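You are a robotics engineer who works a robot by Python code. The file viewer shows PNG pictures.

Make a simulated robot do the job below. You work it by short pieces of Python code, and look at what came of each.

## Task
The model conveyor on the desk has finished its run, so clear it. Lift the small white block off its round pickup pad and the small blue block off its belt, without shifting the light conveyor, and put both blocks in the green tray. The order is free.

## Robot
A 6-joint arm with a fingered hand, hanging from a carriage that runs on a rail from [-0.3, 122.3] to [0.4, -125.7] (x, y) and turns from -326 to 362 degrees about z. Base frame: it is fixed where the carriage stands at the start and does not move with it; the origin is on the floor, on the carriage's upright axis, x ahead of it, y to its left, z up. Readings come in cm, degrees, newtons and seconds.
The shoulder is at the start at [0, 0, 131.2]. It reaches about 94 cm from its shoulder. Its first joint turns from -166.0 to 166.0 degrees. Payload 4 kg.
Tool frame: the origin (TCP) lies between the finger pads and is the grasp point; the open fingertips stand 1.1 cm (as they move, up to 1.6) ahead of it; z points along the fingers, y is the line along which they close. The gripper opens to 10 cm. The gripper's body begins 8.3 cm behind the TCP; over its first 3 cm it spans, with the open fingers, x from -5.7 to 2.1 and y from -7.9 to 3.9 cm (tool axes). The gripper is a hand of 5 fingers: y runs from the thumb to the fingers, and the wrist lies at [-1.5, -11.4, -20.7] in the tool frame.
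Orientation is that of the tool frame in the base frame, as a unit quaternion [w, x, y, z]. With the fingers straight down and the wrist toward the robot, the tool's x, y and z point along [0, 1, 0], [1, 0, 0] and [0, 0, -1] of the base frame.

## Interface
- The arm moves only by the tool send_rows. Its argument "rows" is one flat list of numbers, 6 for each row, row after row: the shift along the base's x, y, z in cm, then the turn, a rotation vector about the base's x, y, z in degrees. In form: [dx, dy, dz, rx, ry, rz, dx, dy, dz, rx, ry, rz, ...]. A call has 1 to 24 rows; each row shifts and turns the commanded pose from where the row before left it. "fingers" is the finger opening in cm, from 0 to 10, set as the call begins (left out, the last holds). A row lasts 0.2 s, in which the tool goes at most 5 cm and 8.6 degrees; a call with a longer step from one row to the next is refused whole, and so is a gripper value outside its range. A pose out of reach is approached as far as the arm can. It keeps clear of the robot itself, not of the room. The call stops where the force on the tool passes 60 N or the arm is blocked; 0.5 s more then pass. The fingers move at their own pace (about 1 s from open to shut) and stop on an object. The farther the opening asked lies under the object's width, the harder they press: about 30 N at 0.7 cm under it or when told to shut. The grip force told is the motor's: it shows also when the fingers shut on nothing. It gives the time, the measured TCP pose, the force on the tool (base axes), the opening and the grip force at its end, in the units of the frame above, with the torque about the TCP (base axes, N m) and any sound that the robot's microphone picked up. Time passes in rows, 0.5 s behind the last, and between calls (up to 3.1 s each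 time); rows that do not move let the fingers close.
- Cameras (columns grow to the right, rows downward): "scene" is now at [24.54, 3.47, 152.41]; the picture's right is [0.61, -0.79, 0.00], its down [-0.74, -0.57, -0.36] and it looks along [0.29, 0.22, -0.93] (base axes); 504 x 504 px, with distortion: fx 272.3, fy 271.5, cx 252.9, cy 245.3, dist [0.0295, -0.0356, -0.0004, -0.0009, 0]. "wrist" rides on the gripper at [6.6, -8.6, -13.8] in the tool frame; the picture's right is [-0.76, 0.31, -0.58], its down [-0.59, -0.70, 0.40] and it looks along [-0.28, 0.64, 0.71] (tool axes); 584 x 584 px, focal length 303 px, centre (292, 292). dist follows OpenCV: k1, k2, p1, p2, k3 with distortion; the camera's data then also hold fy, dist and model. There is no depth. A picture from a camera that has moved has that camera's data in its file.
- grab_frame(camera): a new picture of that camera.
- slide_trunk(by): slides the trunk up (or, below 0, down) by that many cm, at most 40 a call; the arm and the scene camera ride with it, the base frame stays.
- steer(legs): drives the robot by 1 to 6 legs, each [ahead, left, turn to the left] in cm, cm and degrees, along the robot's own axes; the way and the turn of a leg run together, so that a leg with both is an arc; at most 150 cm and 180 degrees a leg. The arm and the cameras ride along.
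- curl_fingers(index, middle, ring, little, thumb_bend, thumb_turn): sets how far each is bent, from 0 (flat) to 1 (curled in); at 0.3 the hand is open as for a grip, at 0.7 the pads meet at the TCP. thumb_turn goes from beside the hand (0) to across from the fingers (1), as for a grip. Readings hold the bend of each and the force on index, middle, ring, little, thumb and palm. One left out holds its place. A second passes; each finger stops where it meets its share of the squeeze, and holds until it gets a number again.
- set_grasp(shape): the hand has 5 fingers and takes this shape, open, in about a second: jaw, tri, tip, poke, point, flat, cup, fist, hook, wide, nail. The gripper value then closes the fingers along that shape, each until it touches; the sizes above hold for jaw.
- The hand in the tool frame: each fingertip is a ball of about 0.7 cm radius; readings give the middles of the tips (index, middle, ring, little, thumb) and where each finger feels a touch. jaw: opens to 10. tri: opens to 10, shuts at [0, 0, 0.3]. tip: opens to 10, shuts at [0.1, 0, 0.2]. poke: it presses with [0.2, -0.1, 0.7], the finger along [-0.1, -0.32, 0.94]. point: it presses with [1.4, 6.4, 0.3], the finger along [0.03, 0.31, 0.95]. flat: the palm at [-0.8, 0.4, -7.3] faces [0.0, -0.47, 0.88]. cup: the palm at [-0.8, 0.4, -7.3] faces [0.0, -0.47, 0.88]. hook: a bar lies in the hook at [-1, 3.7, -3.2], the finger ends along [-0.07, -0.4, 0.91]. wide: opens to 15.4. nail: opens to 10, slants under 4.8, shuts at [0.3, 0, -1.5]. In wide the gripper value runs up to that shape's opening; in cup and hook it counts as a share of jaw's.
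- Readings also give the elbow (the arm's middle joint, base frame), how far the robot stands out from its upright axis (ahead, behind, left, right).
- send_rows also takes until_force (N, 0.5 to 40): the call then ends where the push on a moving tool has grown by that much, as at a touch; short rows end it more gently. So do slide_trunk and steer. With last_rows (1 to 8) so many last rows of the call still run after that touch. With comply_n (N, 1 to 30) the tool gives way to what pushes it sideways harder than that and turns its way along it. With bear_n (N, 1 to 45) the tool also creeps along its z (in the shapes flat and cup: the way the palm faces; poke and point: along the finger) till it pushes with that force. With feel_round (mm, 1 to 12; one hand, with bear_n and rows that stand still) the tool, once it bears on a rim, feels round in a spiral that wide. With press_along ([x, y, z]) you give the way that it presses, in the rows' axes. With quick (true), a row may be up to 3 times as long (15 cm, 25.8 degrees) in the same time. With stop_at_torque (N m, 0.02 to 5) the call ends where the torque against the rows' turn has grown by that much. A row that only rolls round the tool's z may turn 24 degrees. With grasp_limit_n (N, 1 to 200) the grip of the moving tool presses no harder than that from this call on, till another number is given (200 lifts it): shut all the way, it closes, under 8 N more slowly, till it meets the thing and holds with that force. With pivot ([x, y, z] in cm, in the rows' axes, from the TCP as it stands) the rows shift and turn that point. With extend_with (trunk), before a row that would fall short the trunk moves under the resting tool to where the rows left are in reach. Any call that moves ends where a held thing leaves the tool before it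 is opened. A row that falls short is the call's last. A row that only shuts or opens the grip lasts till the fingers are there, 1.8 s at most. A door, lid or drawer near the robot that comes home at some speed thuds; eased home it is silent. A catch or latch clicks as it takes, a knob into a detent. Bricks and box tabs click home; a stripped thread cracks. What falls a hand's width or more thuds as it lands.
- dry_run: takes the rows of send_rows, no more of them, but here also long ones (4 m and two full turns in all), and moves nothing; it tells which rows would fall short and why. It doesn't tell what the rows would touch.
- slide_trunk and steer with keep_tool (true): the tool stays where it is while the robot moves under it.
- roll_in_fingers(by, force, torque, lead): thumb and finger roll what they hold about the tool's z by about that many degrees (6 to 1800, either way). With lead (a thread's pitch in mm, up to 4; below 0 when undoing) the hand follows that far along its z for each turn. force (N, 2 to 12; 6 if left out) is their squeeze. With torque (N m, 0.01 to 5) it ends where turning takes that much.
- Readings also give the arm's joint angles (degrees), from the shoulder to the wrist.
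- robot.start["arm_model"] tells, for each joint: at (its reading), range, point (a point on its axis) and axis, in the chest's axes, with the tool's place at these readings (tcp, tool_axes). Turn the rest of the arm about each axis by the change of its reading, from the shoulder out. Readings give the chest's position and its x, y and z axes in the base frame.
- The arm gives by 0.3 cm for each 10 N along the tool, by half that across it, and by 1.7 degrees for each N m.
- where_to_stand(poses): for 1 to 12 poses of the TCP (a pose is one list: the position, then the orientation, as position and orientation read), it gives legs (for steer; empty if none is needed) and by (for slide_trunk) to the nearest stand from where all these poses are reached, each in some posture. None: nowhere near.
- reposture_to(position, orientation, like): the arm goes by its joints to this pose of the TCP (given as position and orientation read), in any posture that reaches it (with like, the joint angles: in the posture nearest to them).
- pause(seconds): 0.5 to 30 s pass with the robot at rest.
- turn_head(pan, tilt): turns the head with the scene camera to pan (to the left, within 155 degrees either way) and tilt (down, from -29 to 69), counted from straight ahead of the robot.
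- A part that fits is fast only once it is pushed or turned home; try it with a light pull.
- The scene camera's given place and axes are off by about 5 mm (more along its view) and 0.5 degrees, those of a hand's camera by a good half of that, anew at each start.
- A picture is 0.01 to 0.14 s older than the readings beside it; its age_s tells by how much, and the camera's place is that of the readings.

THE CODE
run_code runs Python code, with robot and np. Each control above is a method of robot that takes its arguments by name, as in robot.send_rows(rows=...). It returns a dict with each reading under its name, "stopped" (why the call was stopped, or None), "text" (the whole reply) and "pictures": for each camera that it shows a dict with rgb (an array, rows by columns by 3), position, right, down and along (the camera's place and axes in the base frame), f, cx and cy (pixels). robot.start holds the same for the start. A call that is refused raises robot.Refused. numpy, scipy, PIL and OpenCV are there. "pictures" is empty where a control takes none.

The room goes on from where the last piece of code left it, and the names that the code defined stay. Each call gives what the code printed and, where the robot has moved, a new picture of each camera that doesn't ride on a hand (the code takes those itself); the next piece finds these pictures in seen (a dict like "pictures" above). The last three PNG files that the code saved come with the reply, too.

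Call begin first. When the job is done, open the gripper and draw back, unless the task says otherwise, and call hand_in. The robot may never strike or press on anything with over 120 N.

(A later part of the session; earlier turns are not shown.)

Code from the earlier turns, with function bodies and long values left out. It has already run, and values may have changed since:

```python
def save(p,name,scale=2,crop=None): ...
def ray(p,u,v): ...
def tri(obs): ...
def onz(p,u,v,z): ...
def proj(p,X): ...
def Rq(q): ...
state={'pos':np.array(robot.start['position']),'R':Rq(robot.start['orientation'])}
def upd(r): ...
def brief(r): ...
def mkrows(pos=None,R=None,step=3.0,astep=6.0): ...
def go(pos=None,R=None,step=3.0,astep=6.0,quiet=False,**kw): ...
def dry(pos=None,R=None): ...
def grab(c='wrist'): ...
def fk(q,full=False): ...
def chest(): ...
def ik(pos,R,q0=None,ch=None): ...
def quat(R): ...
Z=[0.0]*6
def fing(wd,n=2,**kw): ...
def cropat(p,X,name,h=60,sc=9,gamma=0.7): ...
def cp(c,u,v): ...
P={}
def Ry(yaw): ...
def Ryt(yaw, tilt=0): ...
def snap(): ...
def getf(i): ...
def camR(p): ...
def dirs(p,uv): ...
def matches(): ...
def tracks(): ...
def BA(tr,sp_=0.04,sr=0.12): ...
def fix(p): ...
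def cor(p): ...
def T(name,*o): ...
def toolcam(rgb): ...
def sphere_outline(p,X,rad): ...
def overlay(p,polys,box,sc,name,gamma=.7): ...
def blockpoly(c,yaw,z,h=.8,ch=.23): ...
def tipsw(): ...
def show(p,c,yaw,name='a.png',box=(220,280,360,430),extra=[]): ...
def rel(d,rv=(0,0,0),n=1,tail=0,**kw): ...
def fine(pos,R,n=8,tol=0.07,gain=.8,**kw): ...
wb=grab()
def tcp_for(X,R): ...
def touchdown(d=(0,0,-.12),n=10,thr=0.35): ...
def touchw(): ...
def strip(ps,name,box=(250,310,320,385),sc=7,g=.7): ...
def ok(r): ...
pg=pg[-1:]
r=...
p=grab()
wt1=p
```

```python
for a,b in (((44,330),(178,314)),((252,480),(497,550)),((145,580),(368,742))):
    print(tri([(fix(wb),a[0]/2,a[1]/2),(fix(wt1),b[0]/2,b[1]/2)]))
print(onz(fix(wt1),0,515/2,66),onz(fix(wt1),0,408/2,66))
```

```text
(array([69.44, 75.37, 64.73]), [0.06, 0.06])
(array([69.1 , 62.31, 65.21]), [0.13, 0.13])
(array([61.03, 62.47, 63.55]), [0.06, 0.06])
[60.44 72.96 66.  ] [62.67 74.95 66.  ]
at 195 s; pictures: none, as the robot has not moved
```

```python
tc=toolcam(wt1['rgb'])
def onx(p,u,v,x):
    o,d=ray(p,u,v);return (o+d*(x-o[0])/d[0]).round(2)
print('thumb IP',onx(tc,268.5,395,1.1),'thumb mid',onx(tc,287,366,.25),'index DIP',onx(tc,316,297,.4),'index PIP',onx(tc,346,257,.5))
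r=go([64.5,66,69.5],Ry(-30),step=1.5,astep=3)
wt2=snap();save(wt2,'b.png',2)
```

```text
thumb IP [ 1.1  -3.99 -2.85] thumb mid [ 0.25 -1.85 -1.87] index DIP [ 0.4   2.3  -2.61] index PIP [ 0.5   4.25 -4.54]
{'stopped': None, 'position': [64.52, 66.01, 69.52], 'orientation': [-0.002, 0.865, 0.502, 0.003], 'ft_force': [0.1, -0.7, -0.6], 'gripper_width': 1.01, 'gripper_force': 5.3, 'finger forces': [6.0, 0.1, 0.0, 0.1, 5.9, 0.1], 'joint angles': [-25.7, 42.6, 0.0, 36.8, 45.2, -46.3, 13.1]}
  > touch: [[0.33, 0.83, -1.51], -, -, -, [0.19, -0.75, -1.51]]
at 198 s; pictures: scene, b.png
```

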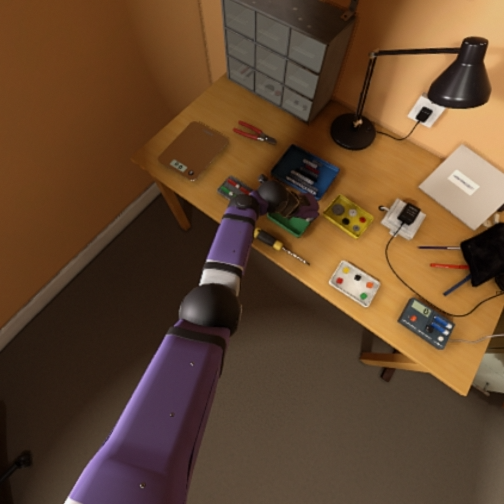

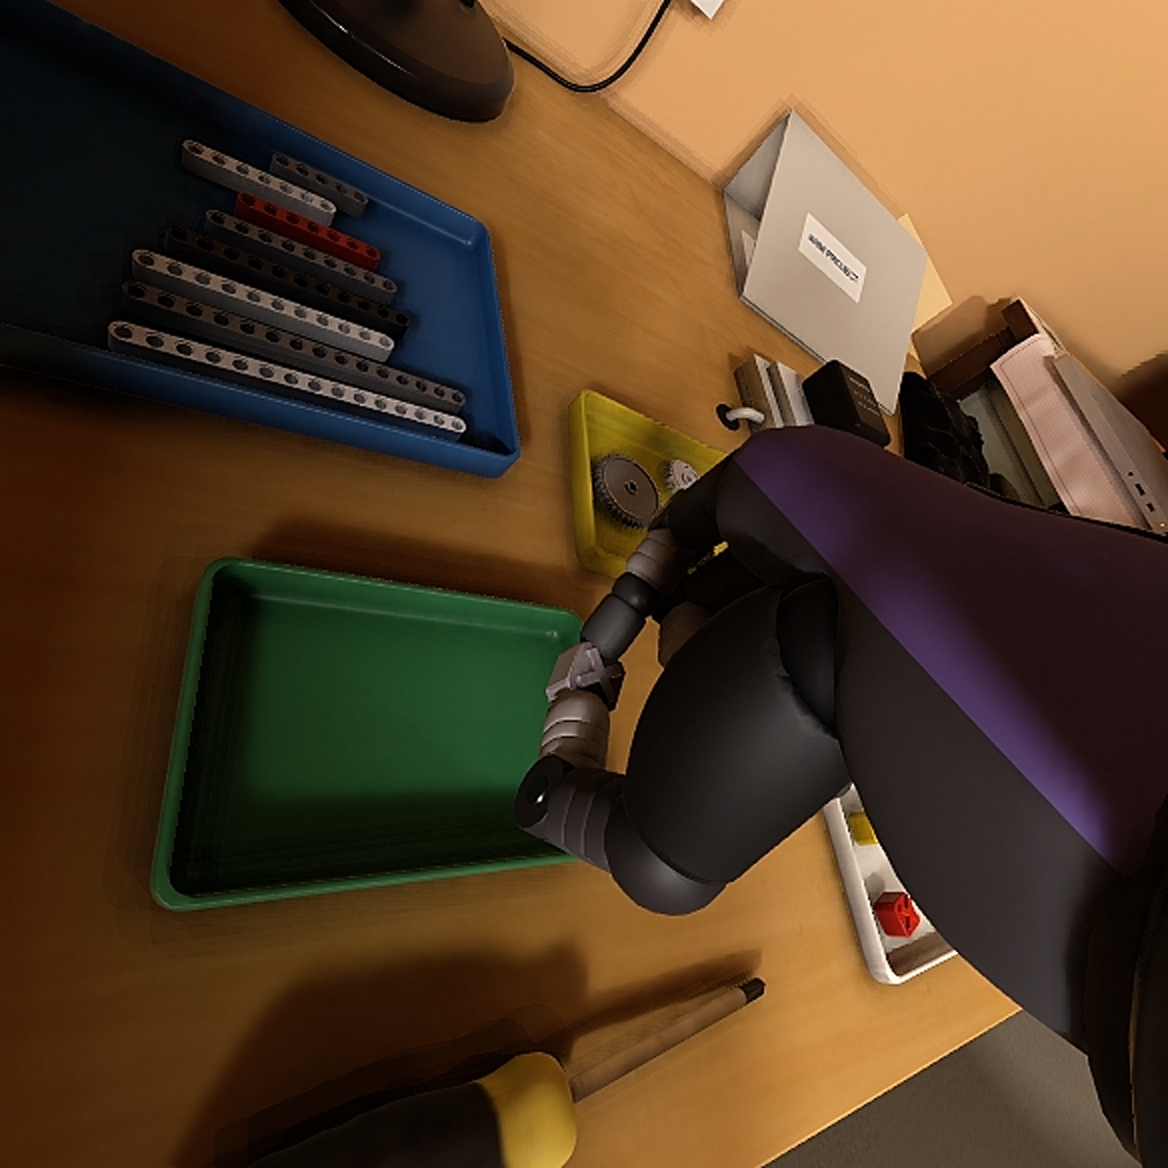

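```python
print(tri([(fix(wb),22,165),(fix(wt1),89,157),(fix(wt2),107,281)]))
print(tri([(fix(wb),126,240),(fix(wt1),248.5,275),(fix(wt2),288,307)]))
for uv in ((213,560),(160,900),(560,857),(576,614)): print(onz(fix(wt2),uv[0]/2,uv[1]/2,65.6))
r=upd(robot.steer(legs=[[0,22,0]],keep_tool=True));brief(r);print(r['robot x, y, heading'])
R4=Ry(-55)
print(ik([65,66,63.5],R4),ik([65,66,69.5],R4))
```

```text
(array([68.74, 74.77, 65.77]), [0.09, 0.15, 0.08])
(array([69.01, 62.28, 65.41]), [0.16, 0.12, 0.1])
[68.94 74.74 65.6 ]
[60.47 74.74 65.6 ]
[60.37 64.12 65.6 ]
[69.01 62.34 65.6 ]
{'stopped': None, 'position': [64.51, 66.23, 69.52], 'orientation': [-0.002, 0.867, 0.499, 0.002], 'ft_force': [0.6, -0.6, -0.2], 'gripper_width': 1.01, 'gripper_force': 5.2, 'finger forces': [6.0, 0.1, 0.0, 0.0, 6.1, 0.0], 'joint angles': [-2.0, 31.1, 0.0, 58.0, 31.1, -52.4, 1.2]}
  > touch: [[0.29, 0.8, -1.54], -, -, -, [0.21, -0.76, -1.4]]
[-0.52, 72.7, -0.3]
(array([ -6.4,  50.5,   0. ,   9.4,  37.6, -32.4,  32.5]), 1.16) (array([ -7.8,  44.9,   0. ,  32.1,  49.9, -45.7,  16.7]), 0.0)
at 203 s; pictures: scene
```

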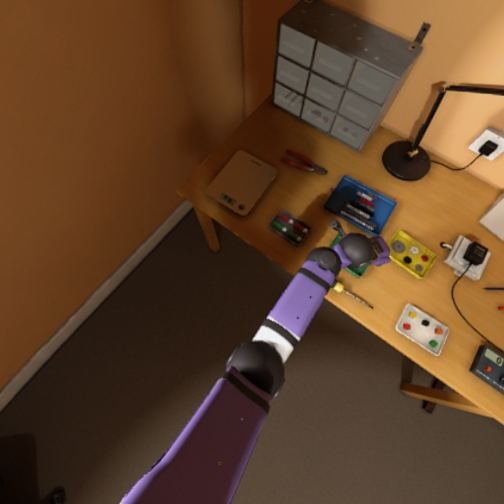

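```python
r=upd(robot.slide_trunk(by=-9,keep_tool=True));brief(r)
R4=Ry(-66)
print(ik([63.7,66,63.3],R4),ik([63.7,66,68],R4))
dry([63.7,66,68],R4)
r=go([63.7,66,68],R4,step=1,astep=3)
r=go([63.7,66,64.6],R4,step=.5,until_force=2.5)
p=grab();save(p,'b.png',2)
```

```text
{'stopped': None, 'position': [64.42, 66.16, 69.6], 'orientation': [-0.002, 0.867, 0.499, 0.002], 'ft_force': [0.1, -0.6, -0.2], 'gripper_width': 1.01, 'gripper_force': 4.8, 'finger forces': [5.9, 0.1, 0.0, 0.0, 5.9, 0.1], 'joint angles': [-4.0, 33.7, 0.0, 70.5, 49.2, -63.9, -17.5]}
  > touch: [[0.42, 0.77, -1.56], -, -, -, [0.17, -0.9, -1.47]]
(array([-10.1,  48.8,   0. ,  29.1,  62. , -48.6,  17.9]), 0.0) (array([-10.6,  49. ,   0. ,  38.1,  72.8, -52.2,   4.6]), 0.0)
every row is in reach
fingertips at the last pose, as now bent (base frame): [[64.6, 65.0, 69.4], [62.4, 67.1, 72.5], [60.9, 66.8, 73.2], [60.1, 66.3, 73.9], [63.4, 67.3, 69.4]]
{'stopped': None, 'position': [63.83, 65.9, 67.84], 'orientation': [0.001, 0.978, 0.206, -0.002], 'ft_force': [0.2, 0.1, -0.4], 'gripper_width': 1.01, 'gripper_force': 5.0, 'finger forces': [6.0, 0.0, 0.0, 0.1, 5.8, 0.0], 'joint angles': [-10.6, 49.4, 0.0, 37.2, 72.5, -52.0, 5.0]}
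  > touch: [[0.27, 0.8, -1.47], -, -, -, [0.25, -0.81, -1.37]]
{'stopped': None, 'position': [63.84, 66.01, 64.65], 'orientation': [-0.001, 0.978, 0.208, 0.002], 'ft_force': [0.0, -0.2, -0.3], 'gripper_width': 1.01, 'gripper_force': 4.9, 'finger forces': [5.8, 0.0, 0.1, 0.0, 5.9, 0.0], 'joint angles': [-10.2, 48.4, 0.0, 32.7, 65.1, -50.1, 13.8]}
  > touch: [[0.23, 0.84, -1.52], -, -, -, [0.24, -0.8, -1.38]]
at 210 s; pictures: scene, b.png
```

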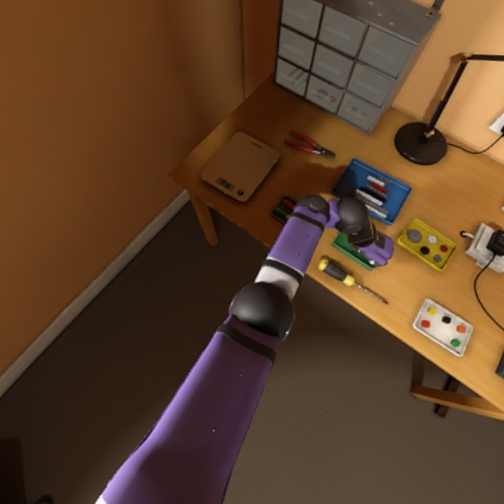

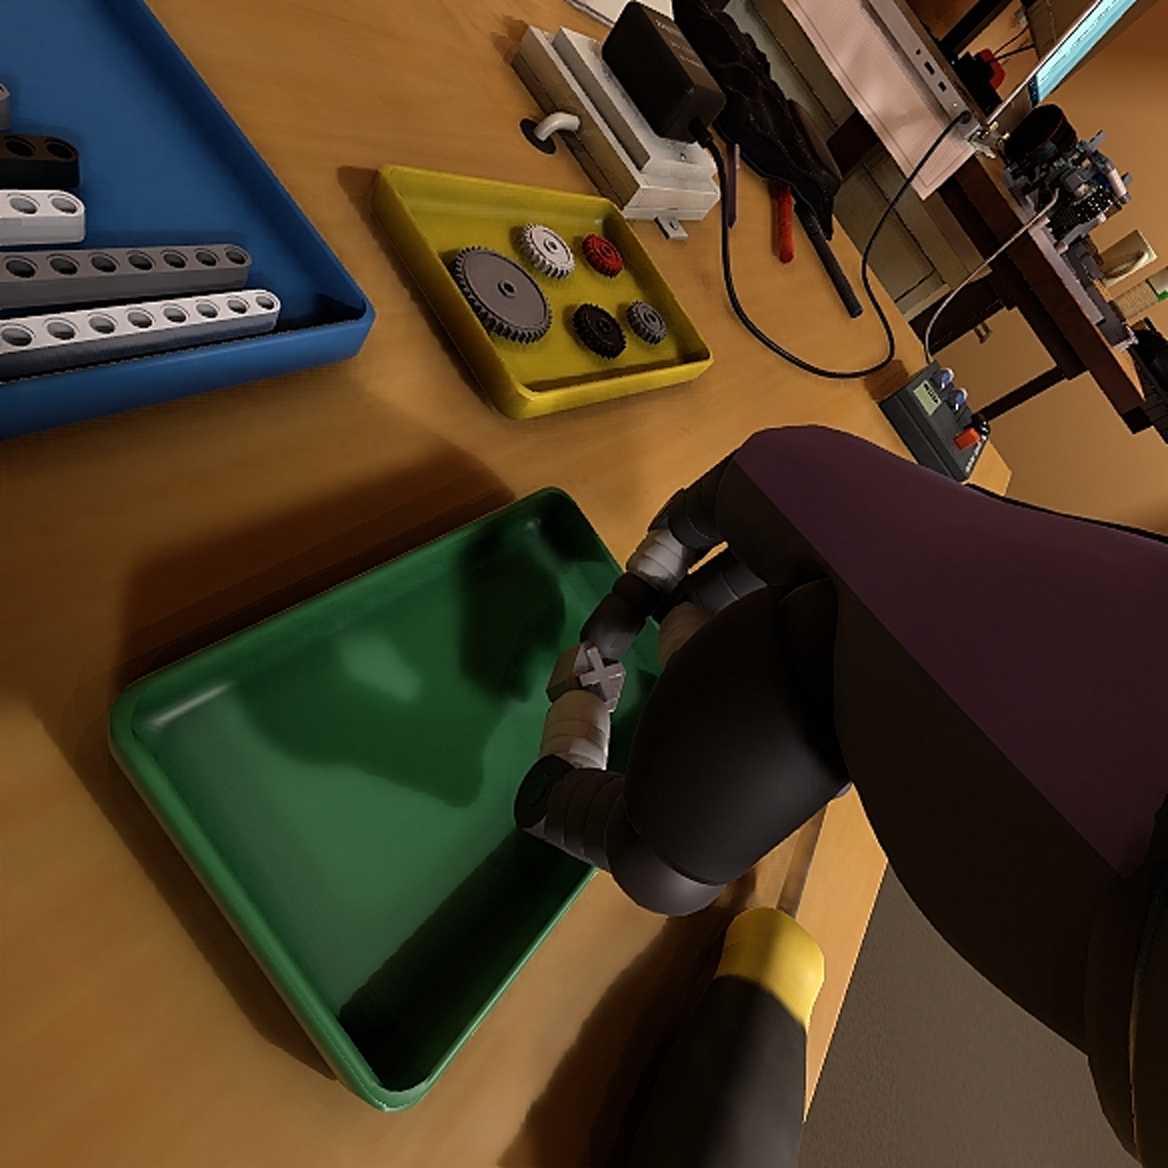

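```python
r=rel([0,0,-1.4],n=10,until_force=2);brief(r);print(r['text'])
r=fing(2.6,5);brief(r);print(r['fingertips'])
r=rel([0,0,1.5],n=3);brief(r)
r=rel([0,0,7],n=5);brief(r)
p=grab();save(p,'b.png',2)
```

```text
{'stopped': None, 'position': [63.81, 66.12, 63.38], 'orientation': [-0.001, 0.978, 0.208, 0.002], 'ft_force': [0.7, -0.2, -0.2], 'gripper_width': 1.01, 'gripper_force': 5.6, 'finger forces': [5.9, 0.1, 0.0, 0.1, 6.2, 0.0], 'joint angles': [-10.1, 48.4, 0.0, 30.2, 62.4, -48.9, 17.4]}
  > touch: [[0.28, 0.76, -1.45], -, -, -, [0.21, -0.82, -1.39]]
time_s: 211.8
position: [63.81, 66.12, 63.38]
orientation: [-0.001, 0.978, 0.208, 0.002]
ft_force: [0.7, -0.2, -0.2]
torque: [0.02, -0.01, -0.02]
gripper_width: 1.01
gripper_force: 5.6
shape: nail
bend: [0.75, 1.0, 1.0, 1.0, 0.47, 1.0]
finger forces: [5.9, 0.1, 0.0, 0.1, 6.2, 0.0]
fingertips: [[0.47, 1.19, -1.45], [-0.8, -1.66, -4.64], [-2.32, -1.9, -5.29], [-3.24, -1.85, -6.01], [0.24, -1.35, -1.47]]
touch: [[0.28, 0.76, -1.45], -, -, -, [0.21, -0.82, -1.39]]
joint angles: [-10.1, 48.4, 0.0, 30.2, 62.4, -48.9, 17.4]
elbow: [29.47, 77.83, 93.34]
joints allow a turn about the tool's z of: [0.0, -110.0]
trunk travel left (down, up): [-26.5, 33.5]
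robot x, y, heading: [-0.52, 72.7, -0.3]
stands out: [67.7, 9.4, 14.9, 11.7]
chest position: [-0.23, 72.72, 115.29]
chest axes: [[1.0, -0.0032, 0.0001], [0.0032, 1.0, 0.0], [-0.0001, 0.0, 1.0]]
head pan, tilt: [37.4, 68.8]
{'stopped': None, 'position': [63.85, 66.12, 63.36], 'orientation': [0.0, 0.978, 0.208, 0.003], 'ft_force': [-0.4, 0.2, 2.3], 'gripper_width': 2.7, 'gripper_force': 0.1, 'finger forces': [2.5, 0.1, 0.1, 0.0, 0.0, 0.0], 'joint angles': [-10.1, 48.5, 0.0, 29.9, 62.2, -48.8, 17.6]}
  > touch: [[0.44, 2.09, -0.48], -, -, -, -]
[[0.24, 2.1, -1.44], [-0.85, -1.2, -3.2], [-2.23, -1.81, -4.14], [-3.27, -1.58, -4.88], [0.29, -2.08, -1.4]]
{'stopped': None, 'position': [63.6, 66.19, 64.72], 'orientation': [-0.001, 0.978, 0.208, 0.002], 'ft_force': [0.2, -0.3, 0.0], 'gripper_width': 2.63, 'gripper_force': 0.0, 'finger forces': [0.1, 0.1, 0.0, 0.0, 0.0, 0.0], 'joint angles': [-10.4, 48.0, 0.0, 33.7, 66.0, -50.4, 13.0]}
{'stopped': None, 'position': [63.59, 66.13, 71.77], 'orientation': [-0.001, 0.978, 0.208, 0.002], 'ft_force': [0.3, 0.1, 0.3], 'gripper_width': 2.63, 'gripper_force': 0.0, 'finger forces': [0.0, 0.1, 0.0, 0.0, 0.0, 0.0], 'joint angles': [-10.9, 50.4, 0.0, 43.3, 81.2, -53.8, -5.6]}
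at 216 s; pictures: scene, b.png
```

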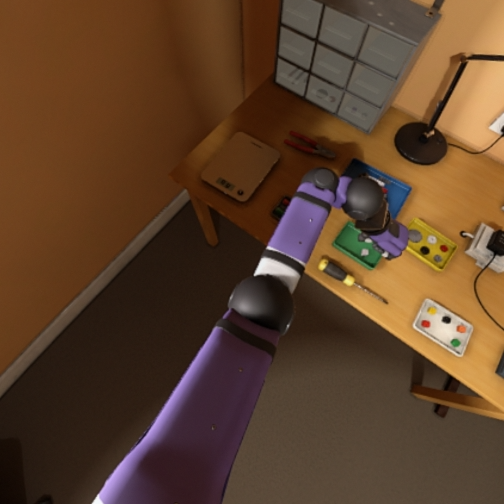

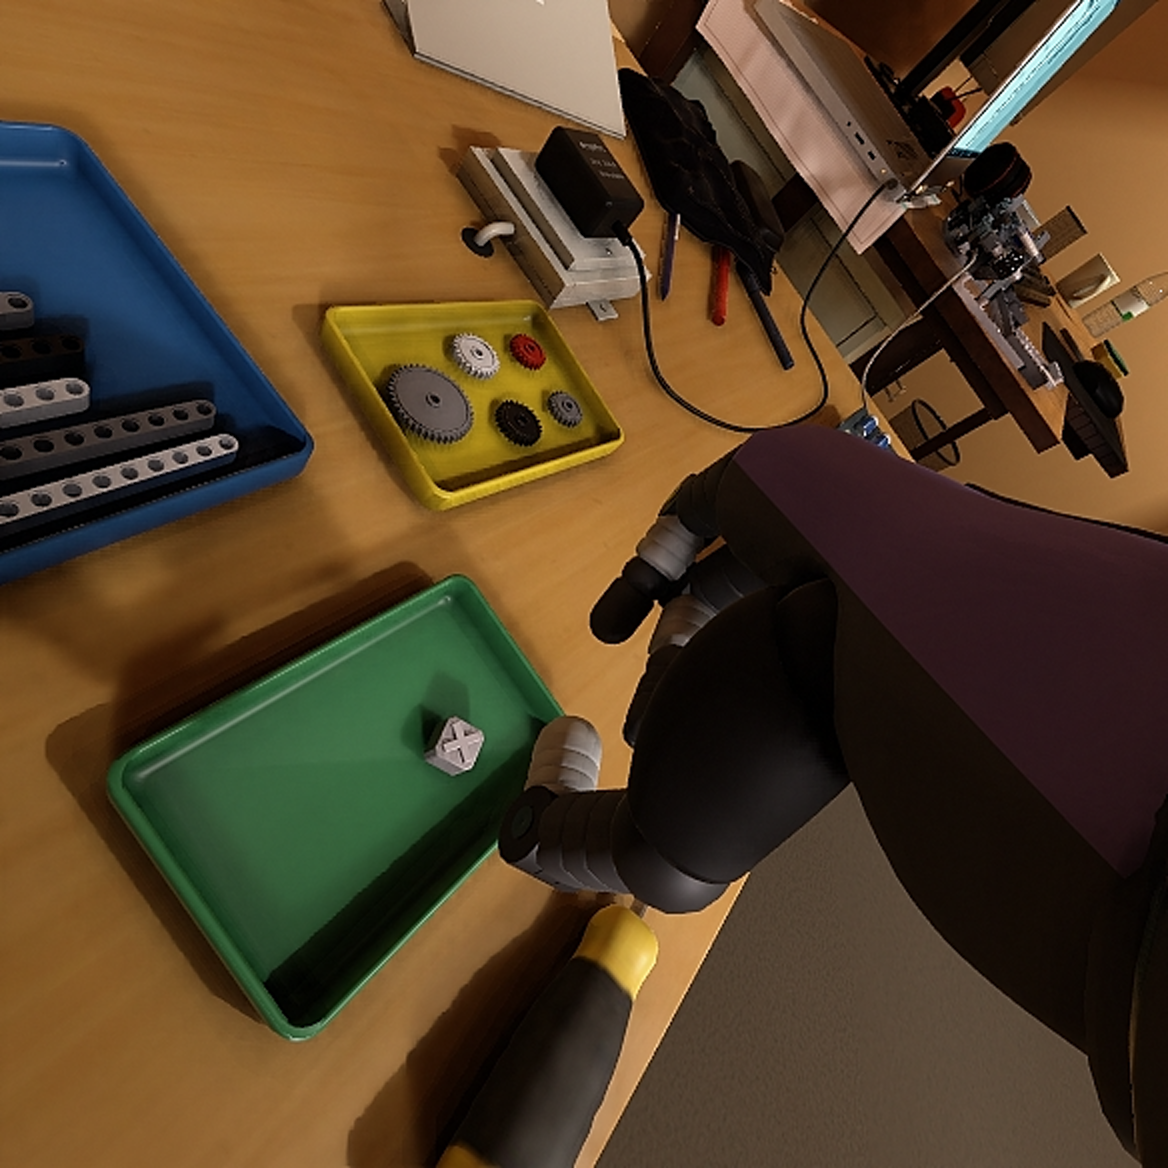

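```python
tc=toolcam(p['rgb'])
print('thumb IP',onx(tc,261,411,1.1),onx(tc,261,411,0.9),'middle phalanx',onx(tc,343,310,-1.1),'middle DIP',onx(tc,333,332,-1.0),onx(tc,324,360,-.9))
u=np.array([.324,-.946,0]);Bn=np.array([69.37,-6.31,80.3])+2.6*u
for tilt in (0,4,8):
  for cy in (0,6,12):
    for cz in (120,112,104):
        ch=(np.array([0,cy,cz]),np.eye(3))
        print(tilt,cy,cz,[ik(X,Ryt(-71,tilt),[0,60,0,20,60,-50,0],ch) for X in (Bn,Bn+[0,0,6])])
```

```text
thumb IP [ 1.1  -4.66 -2.73] [ 0.9  -4.51 -2.31] middle phalanx [-1.1   2.17 -3.27] middle DIP [-1.    0.65 -3.04] [-0.9  -1.14 -3.08]
0 0 120 [(array([ -7.1,  72.6,   0. ,   2. ,  58.5, -46.9,  24.3]), 1.0), (array([ -7.6,  77.7,   0. ,   2. ,  65.2, -49.7,  16.6]), 0.43)]
0 0 112 [(array([ -7.7,  79.4,   0. ,   2. ,  67.4, -50.4,  14. ]), 0.34), (array([ -7.9,  84.7,   0. ,   2. ,  73.7, -52.1,   6.2]), 0.38)]
0 0 104 [(array([ -8. ,  86.4,   0. ,   2. ,  75.7, -52.5,   3.6]), 0.48), (array([ -8.1,  91.7,   0. ,   2. ,  81.2, -53.4,  -3.7]), 1.05)]
0 6 120 [(array([ -1.6,  72.3,   0. ,   2.6,  55. , -46. ,  22.2]), 0.77), (array([ -2.1,  77.8,   0. ,   2. ,  61. , -48.9,  15.3]), 0.15)]
0 6 112 [(array([ -2.2,  79.5,   0. ,   2. ,  63.2, -49.8,  12.8]), 0.05), (array([ -2.5,  84.7,   0. ,   2. ,  69.3, -51.9,   5.2]), 0.04)]
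0 6 104 [(array([ -2.6,  86.5,   0. ,   2. ,  71.3, -52.5,   2.7]), 0.14), (array([ -2.7,  91.7,   0. ,   2. ,  76.8, -53.7,  -4.5]), 0.69)]
0 12 120 [(array([  4. ,  71.9,   0. ,   4. ,  50.9, -45.2,  20.2]), 0.93), (array([  3.5,  77.8,   0. ,   2. ,  56. , -48.1,  14.6]), 0.25)]
0 12 112 [(array([  3.4,  79.6,   0. ,   2. ,  58. , -49.1,  12.2]), 0.13), (array([  3. ,  84.7,   0. ,   2. ,  63.9, -51.6,   5. ]), 0.08)]
0 12 104 [(array([  2.9,  86.5,   0. ,   2. ,  65.8, -52.3,   2.6]), 0.16), (array([  2.8,  91.6,   0. ,   2. ,  71.2, -54. ,  -4.3]), 0.68)]
4 0 120 [(array([ -7.2,  67.5,   0. ,  12.9,  61.9, -49.1,  20.7]), 0.0), (array([ -7.7,  69.6,   0. ,  20.4,  73.5, -52.8,   6.6]), 0.0)]
4 0 112 [(array([ -7.8,  71.1,   0. ,  21. ,  76.3, -53.4,   3.1]), 0.0), (array([ -7.9,  77.3,   0. ,  19.5,  82.7, -54.2,  -4.6]), 0.0)]
4 0 104 [(array([ -8. ,  79.8,   0. ,  18. ,  83.9, -54.3,  -6.1]), 0.0), (array([ -8. ,  89.1,   0. ,   8.6,  83.8, -54.3,  -6. ]), 0.0)]
4 6 120 [(array([ -1.6,  65.3,   0. ,  18. ,  59.9, -49.8,  16.2]), 0.0), (array([ -2.2,  67.9,   0. ,  24.3,  70.7, -53.6,   3.2]), 0.0)]
4 6 112 [(array([ -2.3,  69.5,   0. ,  24.8,  73.5, -54.2,  -0.2]), 0.0), (array([ -2.5,  75.6,   0. ,  23.4,  80.2, -55.3,  -8.2]), 0.0)]
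4 6 104 [(array([ -2.5,  78. ,   0. ,  22. ,  81.7, -55.4,  -9.9]), 0.0), (array([ -2.5,  86.7,   0. ,  14.2,  83. , -55.6, -11.4]), 0.0)]
4 12 120 [(array([  4.2,  66.4,   0. ,  15.8,  53.5, -48.6,  17. ]), 0.0), (array([  3.5,  68.1,   0. ,  23.9,  64.6, -53.7,   3.7]), 0.0)]
4 12 112 [(array([  3.3,  69.6,   0. ,  24.6,  67.5, -54.6,   0.3]), 0.0), (array([  3.1,  75.5,   0. ,  23.4,  74.3, -56.1,  -7.6]), 0.0)]
4 12 104 [(array([  3. ,  77.9,   0. ,  22. ,  75.8, -56.4,  -9.4]), 0.0), (array([  3. ,  86.5,   0. ,  14.3,  77.2, -56.6, -11.1]), 0.0)]
8 0 120 [(array([ -7.2,  59.9,   0. ,  29.6,  67. , -52. ,  14. ]), 0.0), (array([ -7.6,  63.8,   0. ,  33.3,  77.3, -54.4,   1.7]), 0.0)]
8 0 112 [(array([ -7.6,  65.6,   0. ,  33.7,  80.2, -54.8,  -1.8]), 0.0), (array([ -7.6,  73.7,   0. ,  27.6,  84. , -55.2,  -6.2]), 0.66)]
8 0 104 [(array([ -7.6,  77.2,   0. ,  23.7,  84. , -55.2,  -6.1]), 0.93), (array([ -7.6,  87.1,   0. ,  13.1,  84. , -55.2,  -5.7]), 1.1)]
8 6 120 [(array([ -1.4,  58.6,   0. ,  32.2,  63. , -52.7,  11.9]), 0.0), (array([ -1.9,  62.6,   0. ,  35.9,  73.3, -55.5,  -0.2]), 0.0)]
8 6 112 [(array([ -2. ,  64.4,   0. ,  36.2,  76.3, -56. ,  -3.8]), 0.0), (array([ -2.2,  70.7,   0. ,  34.9,  83.9, -56.8, -12.7]), 0.0)]
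8 6 104 [(array([ -2.1,  73.9,   0. ,  31.4,  84. , -56.9, -12.8]), 0.37), (array([ -2.1,  84. ,   0. ,  20.6,  84. , -56.9, -12.5]), 0.85)]
8 12 120 [(array([  4.5,  59.1,   0. ,  31.3,  56.5, -52.5,  12.6]), 0.0), (array([  3.9,  62.7,   0. ,  35.5,  66.7, -56.2,   0.8]), 0.0)]
8 12 112 [(array([  3.7,  64.4,   0. ,  35.9,  69.8, -56.9,  -2.7]), 0.0), (array([  3.4,  70.6,   0. ,  34.7,  77.6, -58.3, -11.7]), 0.0)]
8 12 104 [(array([  3.4,  72.9,   0. ,  33.6,  79.6, -58.5, -14. ]), 0.0), (array([  3.3,  80.8,   0. ,  28. ,  83.5, -58.8, -18.4]), 0.0)]
at 216 s; pictures: none, as the robot has not moved
```

```python
for cz in (135,130,125):
    ch=(np.array([0,8,cz]),np.eye(3))
    print(cz,[ik(X,Ry(y),[0,40,0,50,-20,-50,0],ch) for X,y in (([64,-5,82],19),([64,-5,88],19),([66,-5,82],0),([66,-5,88],0))])
r=go([60,66,74],Ry(-20),step=2,astep=4)
r=upd(robot.slide_trunk(by=18));brief(r)
r=go([58,66,92],Ry(0),step=2,astep=4)
r=upd(robot.steer(legs=[[0,-64.5,0]]));brief(r);print(r['robot x, y, heading'],r['chest position'])
r=upd(robot.set_grasp(shape='poke'));print(r['fingertips'],r['bend'])
p=grab();save(p,'b.png',2)
```

```text
135 [(array([ 23.8,  37.9,   0. ,  49.2, -40.3, -50.8,  -3.2]), 0.0), (array([ 24.9,  39.1,   0. ,  58.3, -51.9, -58. ,   9.7]), 0.0), (array([ 17.2,  34.3,   0. ,  55.7, -17.2, -53. ,  -0. ]), 0.0), (array([ 18.1,  34.5,   0. ,  65.9, -24.1, -62.8,   7.1]), 0.0)]
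130 [(array([ 24.7,  38.7,   0. ,  57.2, -49.8, -57. ,   7.4]), 0.0), (array([ 25.8,  42.3,   0. ,  62.4, -63.6, -61.8,  22.2]), 0.0), (array([ 17.9,  34.3,   0. ,  64.5, -22.7, -61.3,   5.6]), 0.0), (array([ 19.3,  36.8,   0. ,  71.2, -34.2, -69.2,  16.8]), 0.0)]
125 [(array([ 25.6,  41.5,   0. ,  61.8, -61.1, -61.2,  19.6]), 0.0), (array([ 26.4,  47.1,   0. ,  64. , -76. , -63.8,  35.5]), 0.0), (array([ 19.1,  36.2,   0. ,  70.4, -31.7, -68.1,  14.4]), 0.0), (array([ 21. ,  41.4,   0. ,  73.2, -50.3, -73.7,  32.1]), 0.0)]
{'stopped': None, 'position': [59.92, 65.97, 74.17], 'orientation': [-0.001, 0.82, 0.573, 0.0], 'ft_force': [0.6, -1.2, -0.3], 'gripper_width': 2.63, 'gripper_force': 0.0, 'finger forces': [0.1, 0.1, 0.1, 0.0, 0.0, 0.1], 'joint angles': [-3.3, 30.0, 0.0, 87.8, 63.9, -74.6, -44.2]}
{'stopped': None, 'position': [59.93, 65.86, 92.18], 'orientation': [-0.001, 0.82, 0.572, 0.0], 'ft_force': [-1.3, -0.2, -0.2], 'gripper_width': 2.63, 'gripper_force': 0.0, 'finger forces': [0.0, 0.0, 0.1, 0.0, 0.1, 0.0], 'joint angles': [-3.2, 29.8, 0.0, 87.8, 62.9, -74.6, -43.2]}
{'stopped': None, 'position': [58.65, 66.0, 91.99], 'orientation': [0.002, 0.748, 0.663, -0.002], 'ft_force': [-0.2, -0.5, 0.0], 'gripper_width': 2.63, 'gripper_force': 0.1, 'finger forces': [0.1, 0.0, 0.0, 0.0, 0.0, 0.1], 'joint angles': [9.7, 22.1, 0.0, 96.5, -10.3, -81.5, 7.6]}
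{'stopped': None, 'position': [59.05, -0.01, 91.87], 'orientation': [0.002, 0.746, 0.666, -0.002], 'ft_force': [0.3, 0.3, -0.7], 'gripper_width': 2.63, 'gripper_force': 0.1, 'finger forces': [0.0, 0.1, 0.0, 0.0, 0.1, 0.0], 'joint angles': [9.8, 22.2, 0.0, 96.4, -11.4, -81.4, 8.6]}
[-0.23, 6.36, 0.1] [0.04, 6.46, 133.32]
[[0.32, 0.49, 0.04], [-0.92, -1.02, -2.89], [-2.44, -1.53, -3.64], [-3.74, -1.29, -4.07], [1.07, -0.02, -3.63]] [0.71, 0.89, 0.91, 0.9, 1.0, 0.94]
at 229 s; pictures: scene, b.png
```

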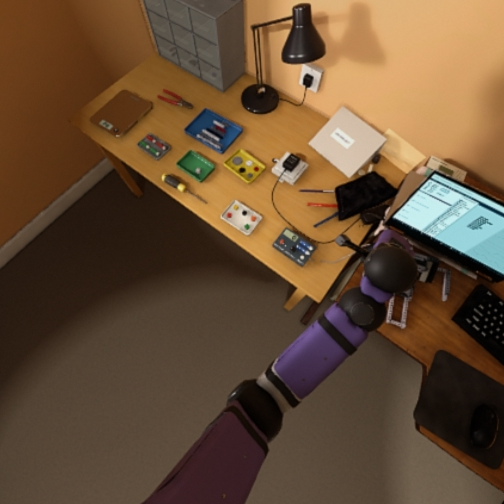

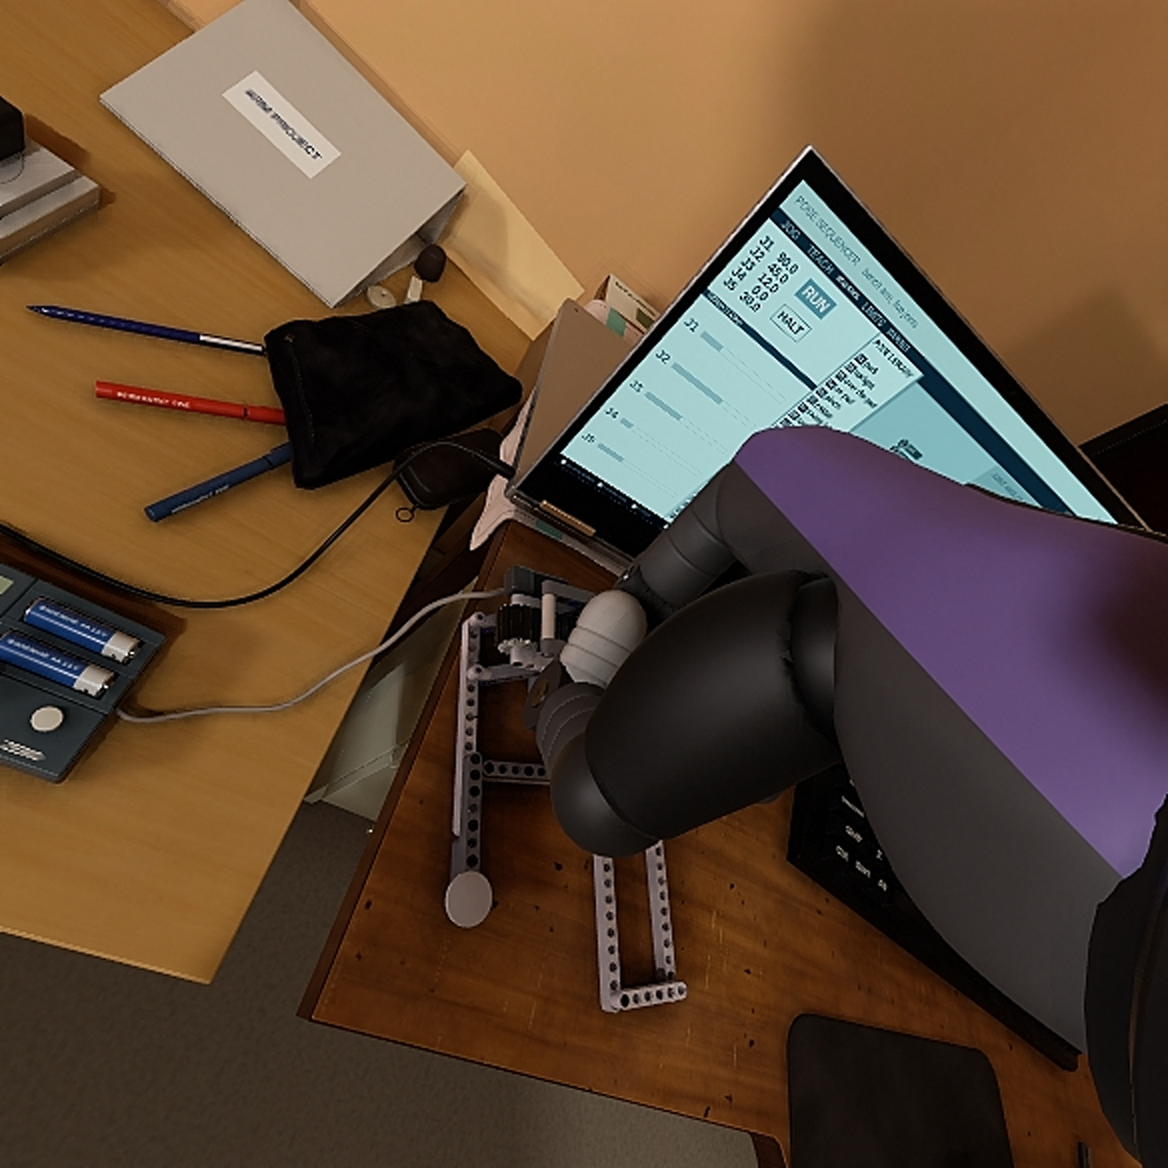

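```python
r=upd(robot.set_grasp(shape='tip'));r=fing(7,4);print(r['fingertips'])
r=upd(robot.slide_trunk(by=3,keep_tool=True))
r=go([59,-2,87],Ry(-5),step=1.5,quiet=True)
r=go([58,-9,87],Ry(0),step=1.5);v1=snap()
r=go([69,-8,87],Ry(0),step=1.5);v2=snap()
r=go([66,-15,87.5],Ry(0),step=1.5);v3=snap()
B=np.array([69.37,-6.31,81.8])
f1=cropat(v1,B,'a.png');f2=cropat(v2,B,'b.png');f3=cropat(v3,B,'c.png')
for v in (v1,v2,v3):
    print([ ((proj(fix(v),P[k])-[f[1],f[2]]+.5)*9-.5).round() for k in ('red','bluepin','bc') for f in (f1,f2,f3) if f[0] is v])
```

```text
[[0.07, 4.18, 0.38], [-0.96, -1.19, -3.32], [-2.43, -1.77, -4.1], [-3.23, -1.65, -4.82], [0.03, -4.28, 0.26]]
{'stopped': None, 'position': [57.7, -8.83, 86.99], 'orientation': [0.0, 0.707, 0.707, 0.004], 'ft_force': [0.6, -0.6, 0.7], 'gripper_width': 7.0, 'gripper_force': 0.1, 'finger forces': [0.1, 0.0, 0.1, 0.0, 0.1, 0.0], 'joint angles': [26.0, 22.9, 0.0, 81.3, -39.1, -64.7, 15.4]}
{'stopped': None, 'position': [69.05, -8.06, 87.06], 'orientation': [-0.001, 0.706, 0.708, 0.001], 'ft_force': [-0.1, 0.0, 0.5], 'gripper_width': 7.0, 'gripper_force': 0.1, 'finger forces': [0.1, 0.1, 0.0, 0.0, 0.0, 0.0], 'joint angles': [18.1, 41.7, 0.0, 49.1, -18.6, -53.9, 0.7]}
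{'stopped': None, 'position': [66.11, -14.9, 87.16], 'orientation': [0.002, 0.706, 0.708, -0.002], 'ft_force': [-0.5, 0.0, -0.2], 'gripper_width': 7.0, 'gripper_force': 0.1, 'finger forces': [0.1, 0.0, 0.0, 0.0, 0.0, 0.0], 'joint angles': [26.2, 40.8, 0.0, 51.1, -26.9, -54.7, 0.9]}
a.png origin 214 186 scale 9
b.png origin 165 293 scale 9
c.png origin 100 203 scale 9
[array([430., 685.]), array([403., 393.]), array([526., 535.])]
[array([358., 795.]), array([351., 344.]), array([515., 535.])]
[array([328., 742.]), array([353., 336.]), array([517., 528.])]
at 240 s; pictures: scene, a.png, b.png, c.png
```

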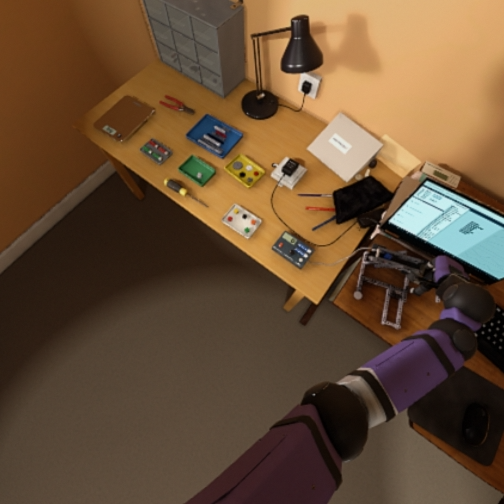

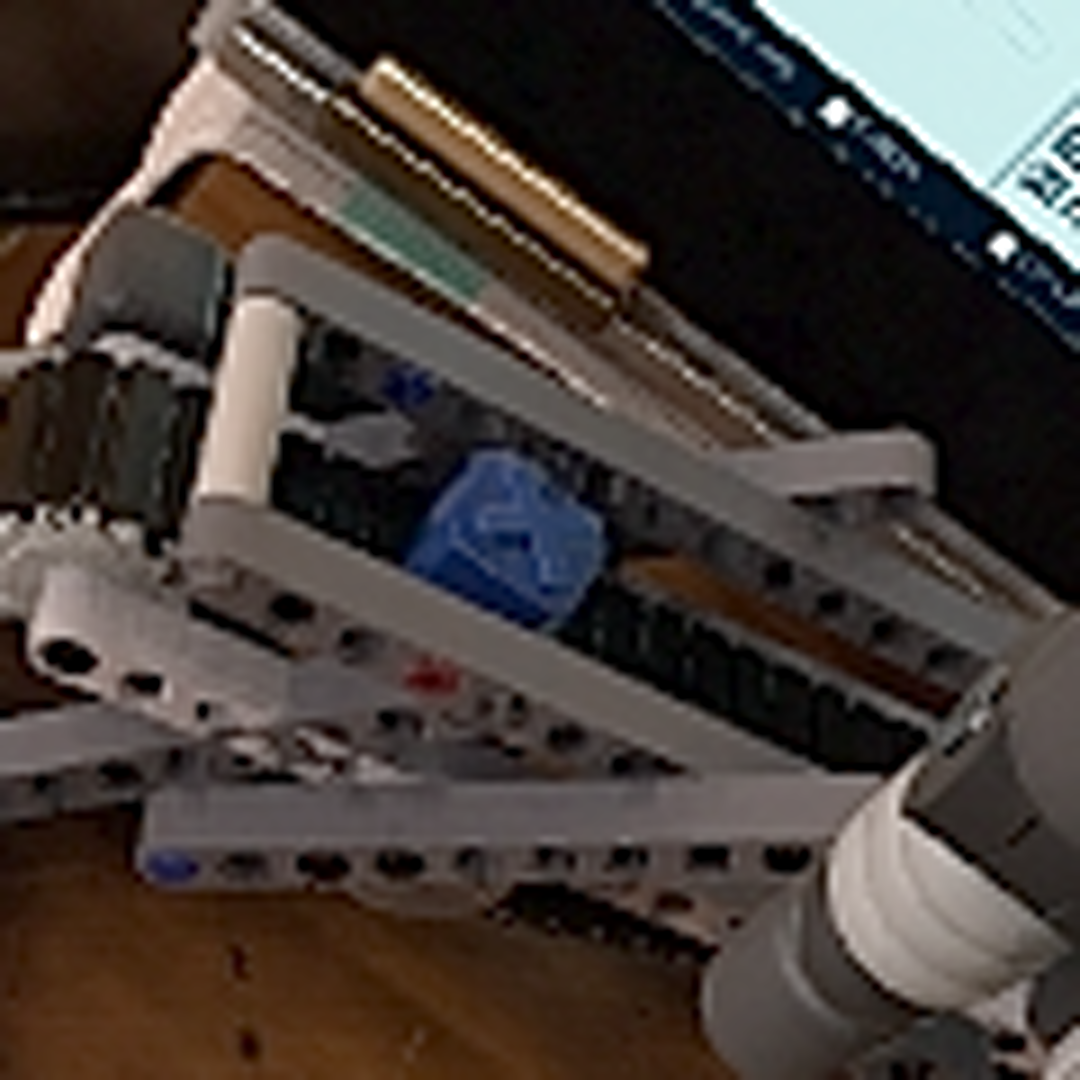

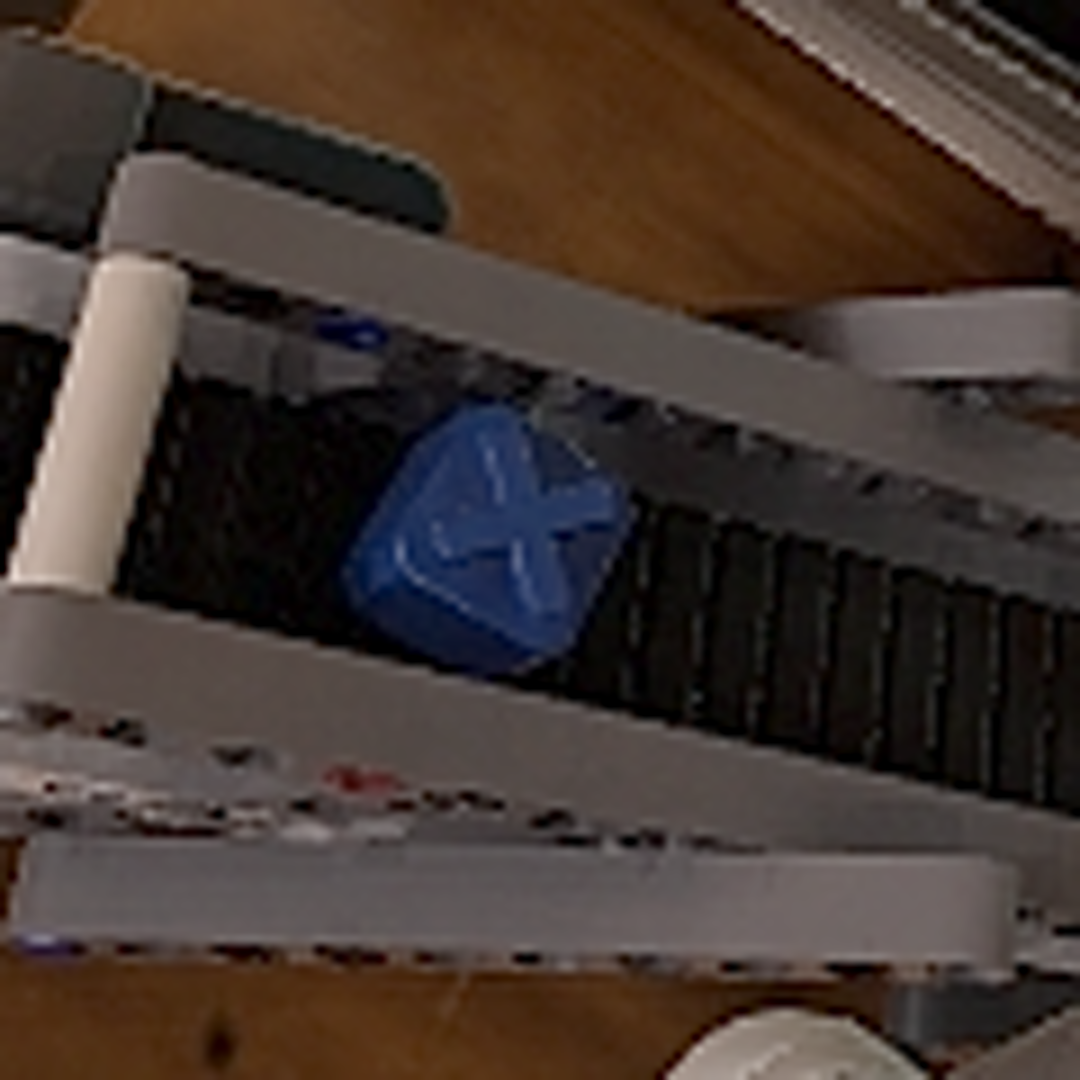

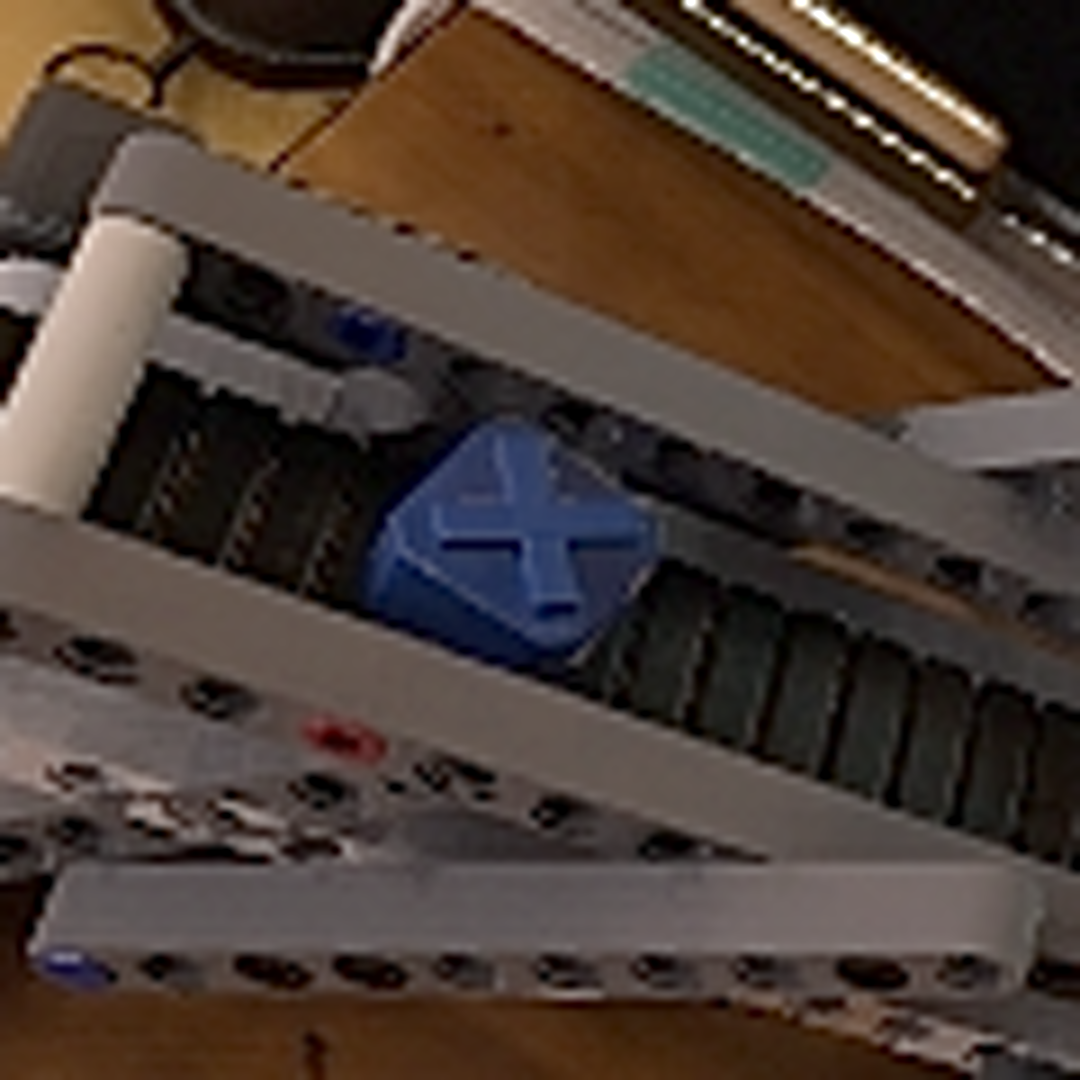

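```python
P0=dict(P)
T('red',(f1,432,680),(f2,362,779),(f3,343,739))
T('bluepin',(f1,410,387),(f2,352,331),(f3,368,335))
T('bc',(f1,528,522),(f2,522,521),(f3,538,520))
T('bar_far',(f1,272,298),(f2,140,258),(f3,140,218))
T('nl_top',(f1,447,520),(f2,397,555),(f3,392,530))
T('nl_bot',(f1,410,562),(f2,347,583),(f3,365,575))
T('h_near7',(f1,635,765),(f2,640,840),(f3,668,845))
for k in ('red','bluepin','bc','bar_far','h_near7'): print(k,P[k]-P0[k])
print(P0['bluepin']-P0['red'],P0['h_near7']-P0['h_near2'])
```

```text
red [67.42 -6.32 81.3 ] [0.02, 0.02, 0.03]
bluepin [70.16 -4.53 81.63] [0.04, 0.05, 0.04]
bc [69.57 -6.33 81.76] [0.06, 0.04, 0.05]
bar_far [69.66 -2.93 81.83] [0.04, 0.08, 0.06]
nl_top [68.79 -5.61 81.78] [0.08, 0.03, 0.07]
nl_bot [68.74 -5.59 81.04] [0.05, 0.07, 0.07]
h_near7 [68.12 -8.53 81.36] [0.07, 0.11, 0.06]
red [ 0.17 -0.02 -0.13]
bluepin [ 0.15 -0.01 -0.06]
bc [ 0.2  -0.02 -0.06]
bar_far [ 0.15 -0.01 -0.03]
h_near7 [ 0.11  0.02 -0.1 ]
[2.76 1.78 0.26] [ 1.31 -3.82 -0.08]
at 240 s; pictures: none, as the robot has not moved
```

```python
O=np.array([68.52,-3.39,0]);n_=np.array([.946,.324,0]);ez=np.array([0,0,1.])
def C(s,n,z): return O+s*u+n*n_+z*ez
def sn(X): d=np.array(X)-O;return np.array([d@u,d@n_,X[2]]).round(2)
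ZR=81.8
def rails():
    L=[[C(-.0,k,ZR),C(9,k,ZR)] for k in (-2,-1.2,1.2,2)]
    for k in (-1.2,1.2): L.append([C(.37*np.cos(t),k,ZR-.37+.37*np.sin(t)) for t in np.linspace(0,6.3,20)])
    return L
Bc=np.array([69.53,-6.32,81.7])
R5=Ry(19)
ft=np.array(state['r']['fingertips']);it=ft[0].copy();print(it)
go([65,-8,87.5],Ry(10),step=1.5,quiet=True)
tg=C(1.3,0,83.6)-R5.apply(it)
go(tg+[0,0,2],R5,step=1,quiet=True)
go(tg,R5,step=.6,until_force=3);fine(tg,R5)
p=snap();show(p,Bc,0.5,box=(210,240,350,380),extra=rails());print([sn(x) for x in tipsw()]);save(p,'b.png',2)
```

```text
[0.07 4.18 0.38]
{'stopped': None, 'position': [64.96, -6.13, 84.01], 'orientation': [0.0, 0.579, 0.816, 0.001], 'ft_force': [-0.3, 0.4, 0.0], 'gripper_width': 7.0, 'gripper_force': 0.1, 'finger forces': [0.0, 0.0, 0.0, 0.0, 0.1, 0.1], 'joint angles': [23.2, 39.8, 0.0, 47.2, -39.9, -50.7, -3.1]}
{'stopped': None, 'position': [64.98, -6.06, 83.92], 'orientation': [0.0, 0.579, 0.816, 0.001], 'ft_force': [0.6, -0.2, -0.6], 'gripper_width': 7.0, 'gripper_force': 0.1, 'finger forces': [0.0, 0.0, 0.0, 0.0, 0.0, 0.0], 'joint angles': [23.0, 39.8, 0.0, 47.1, -39.7, -50.6, -3.2]}
[array([ 1.270e+00, -3.000e-02,  8.354e+01]), array([ 1.37, -8.49, 83.64])]
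at 245 s; pictures: scene, a.png, b.png
```

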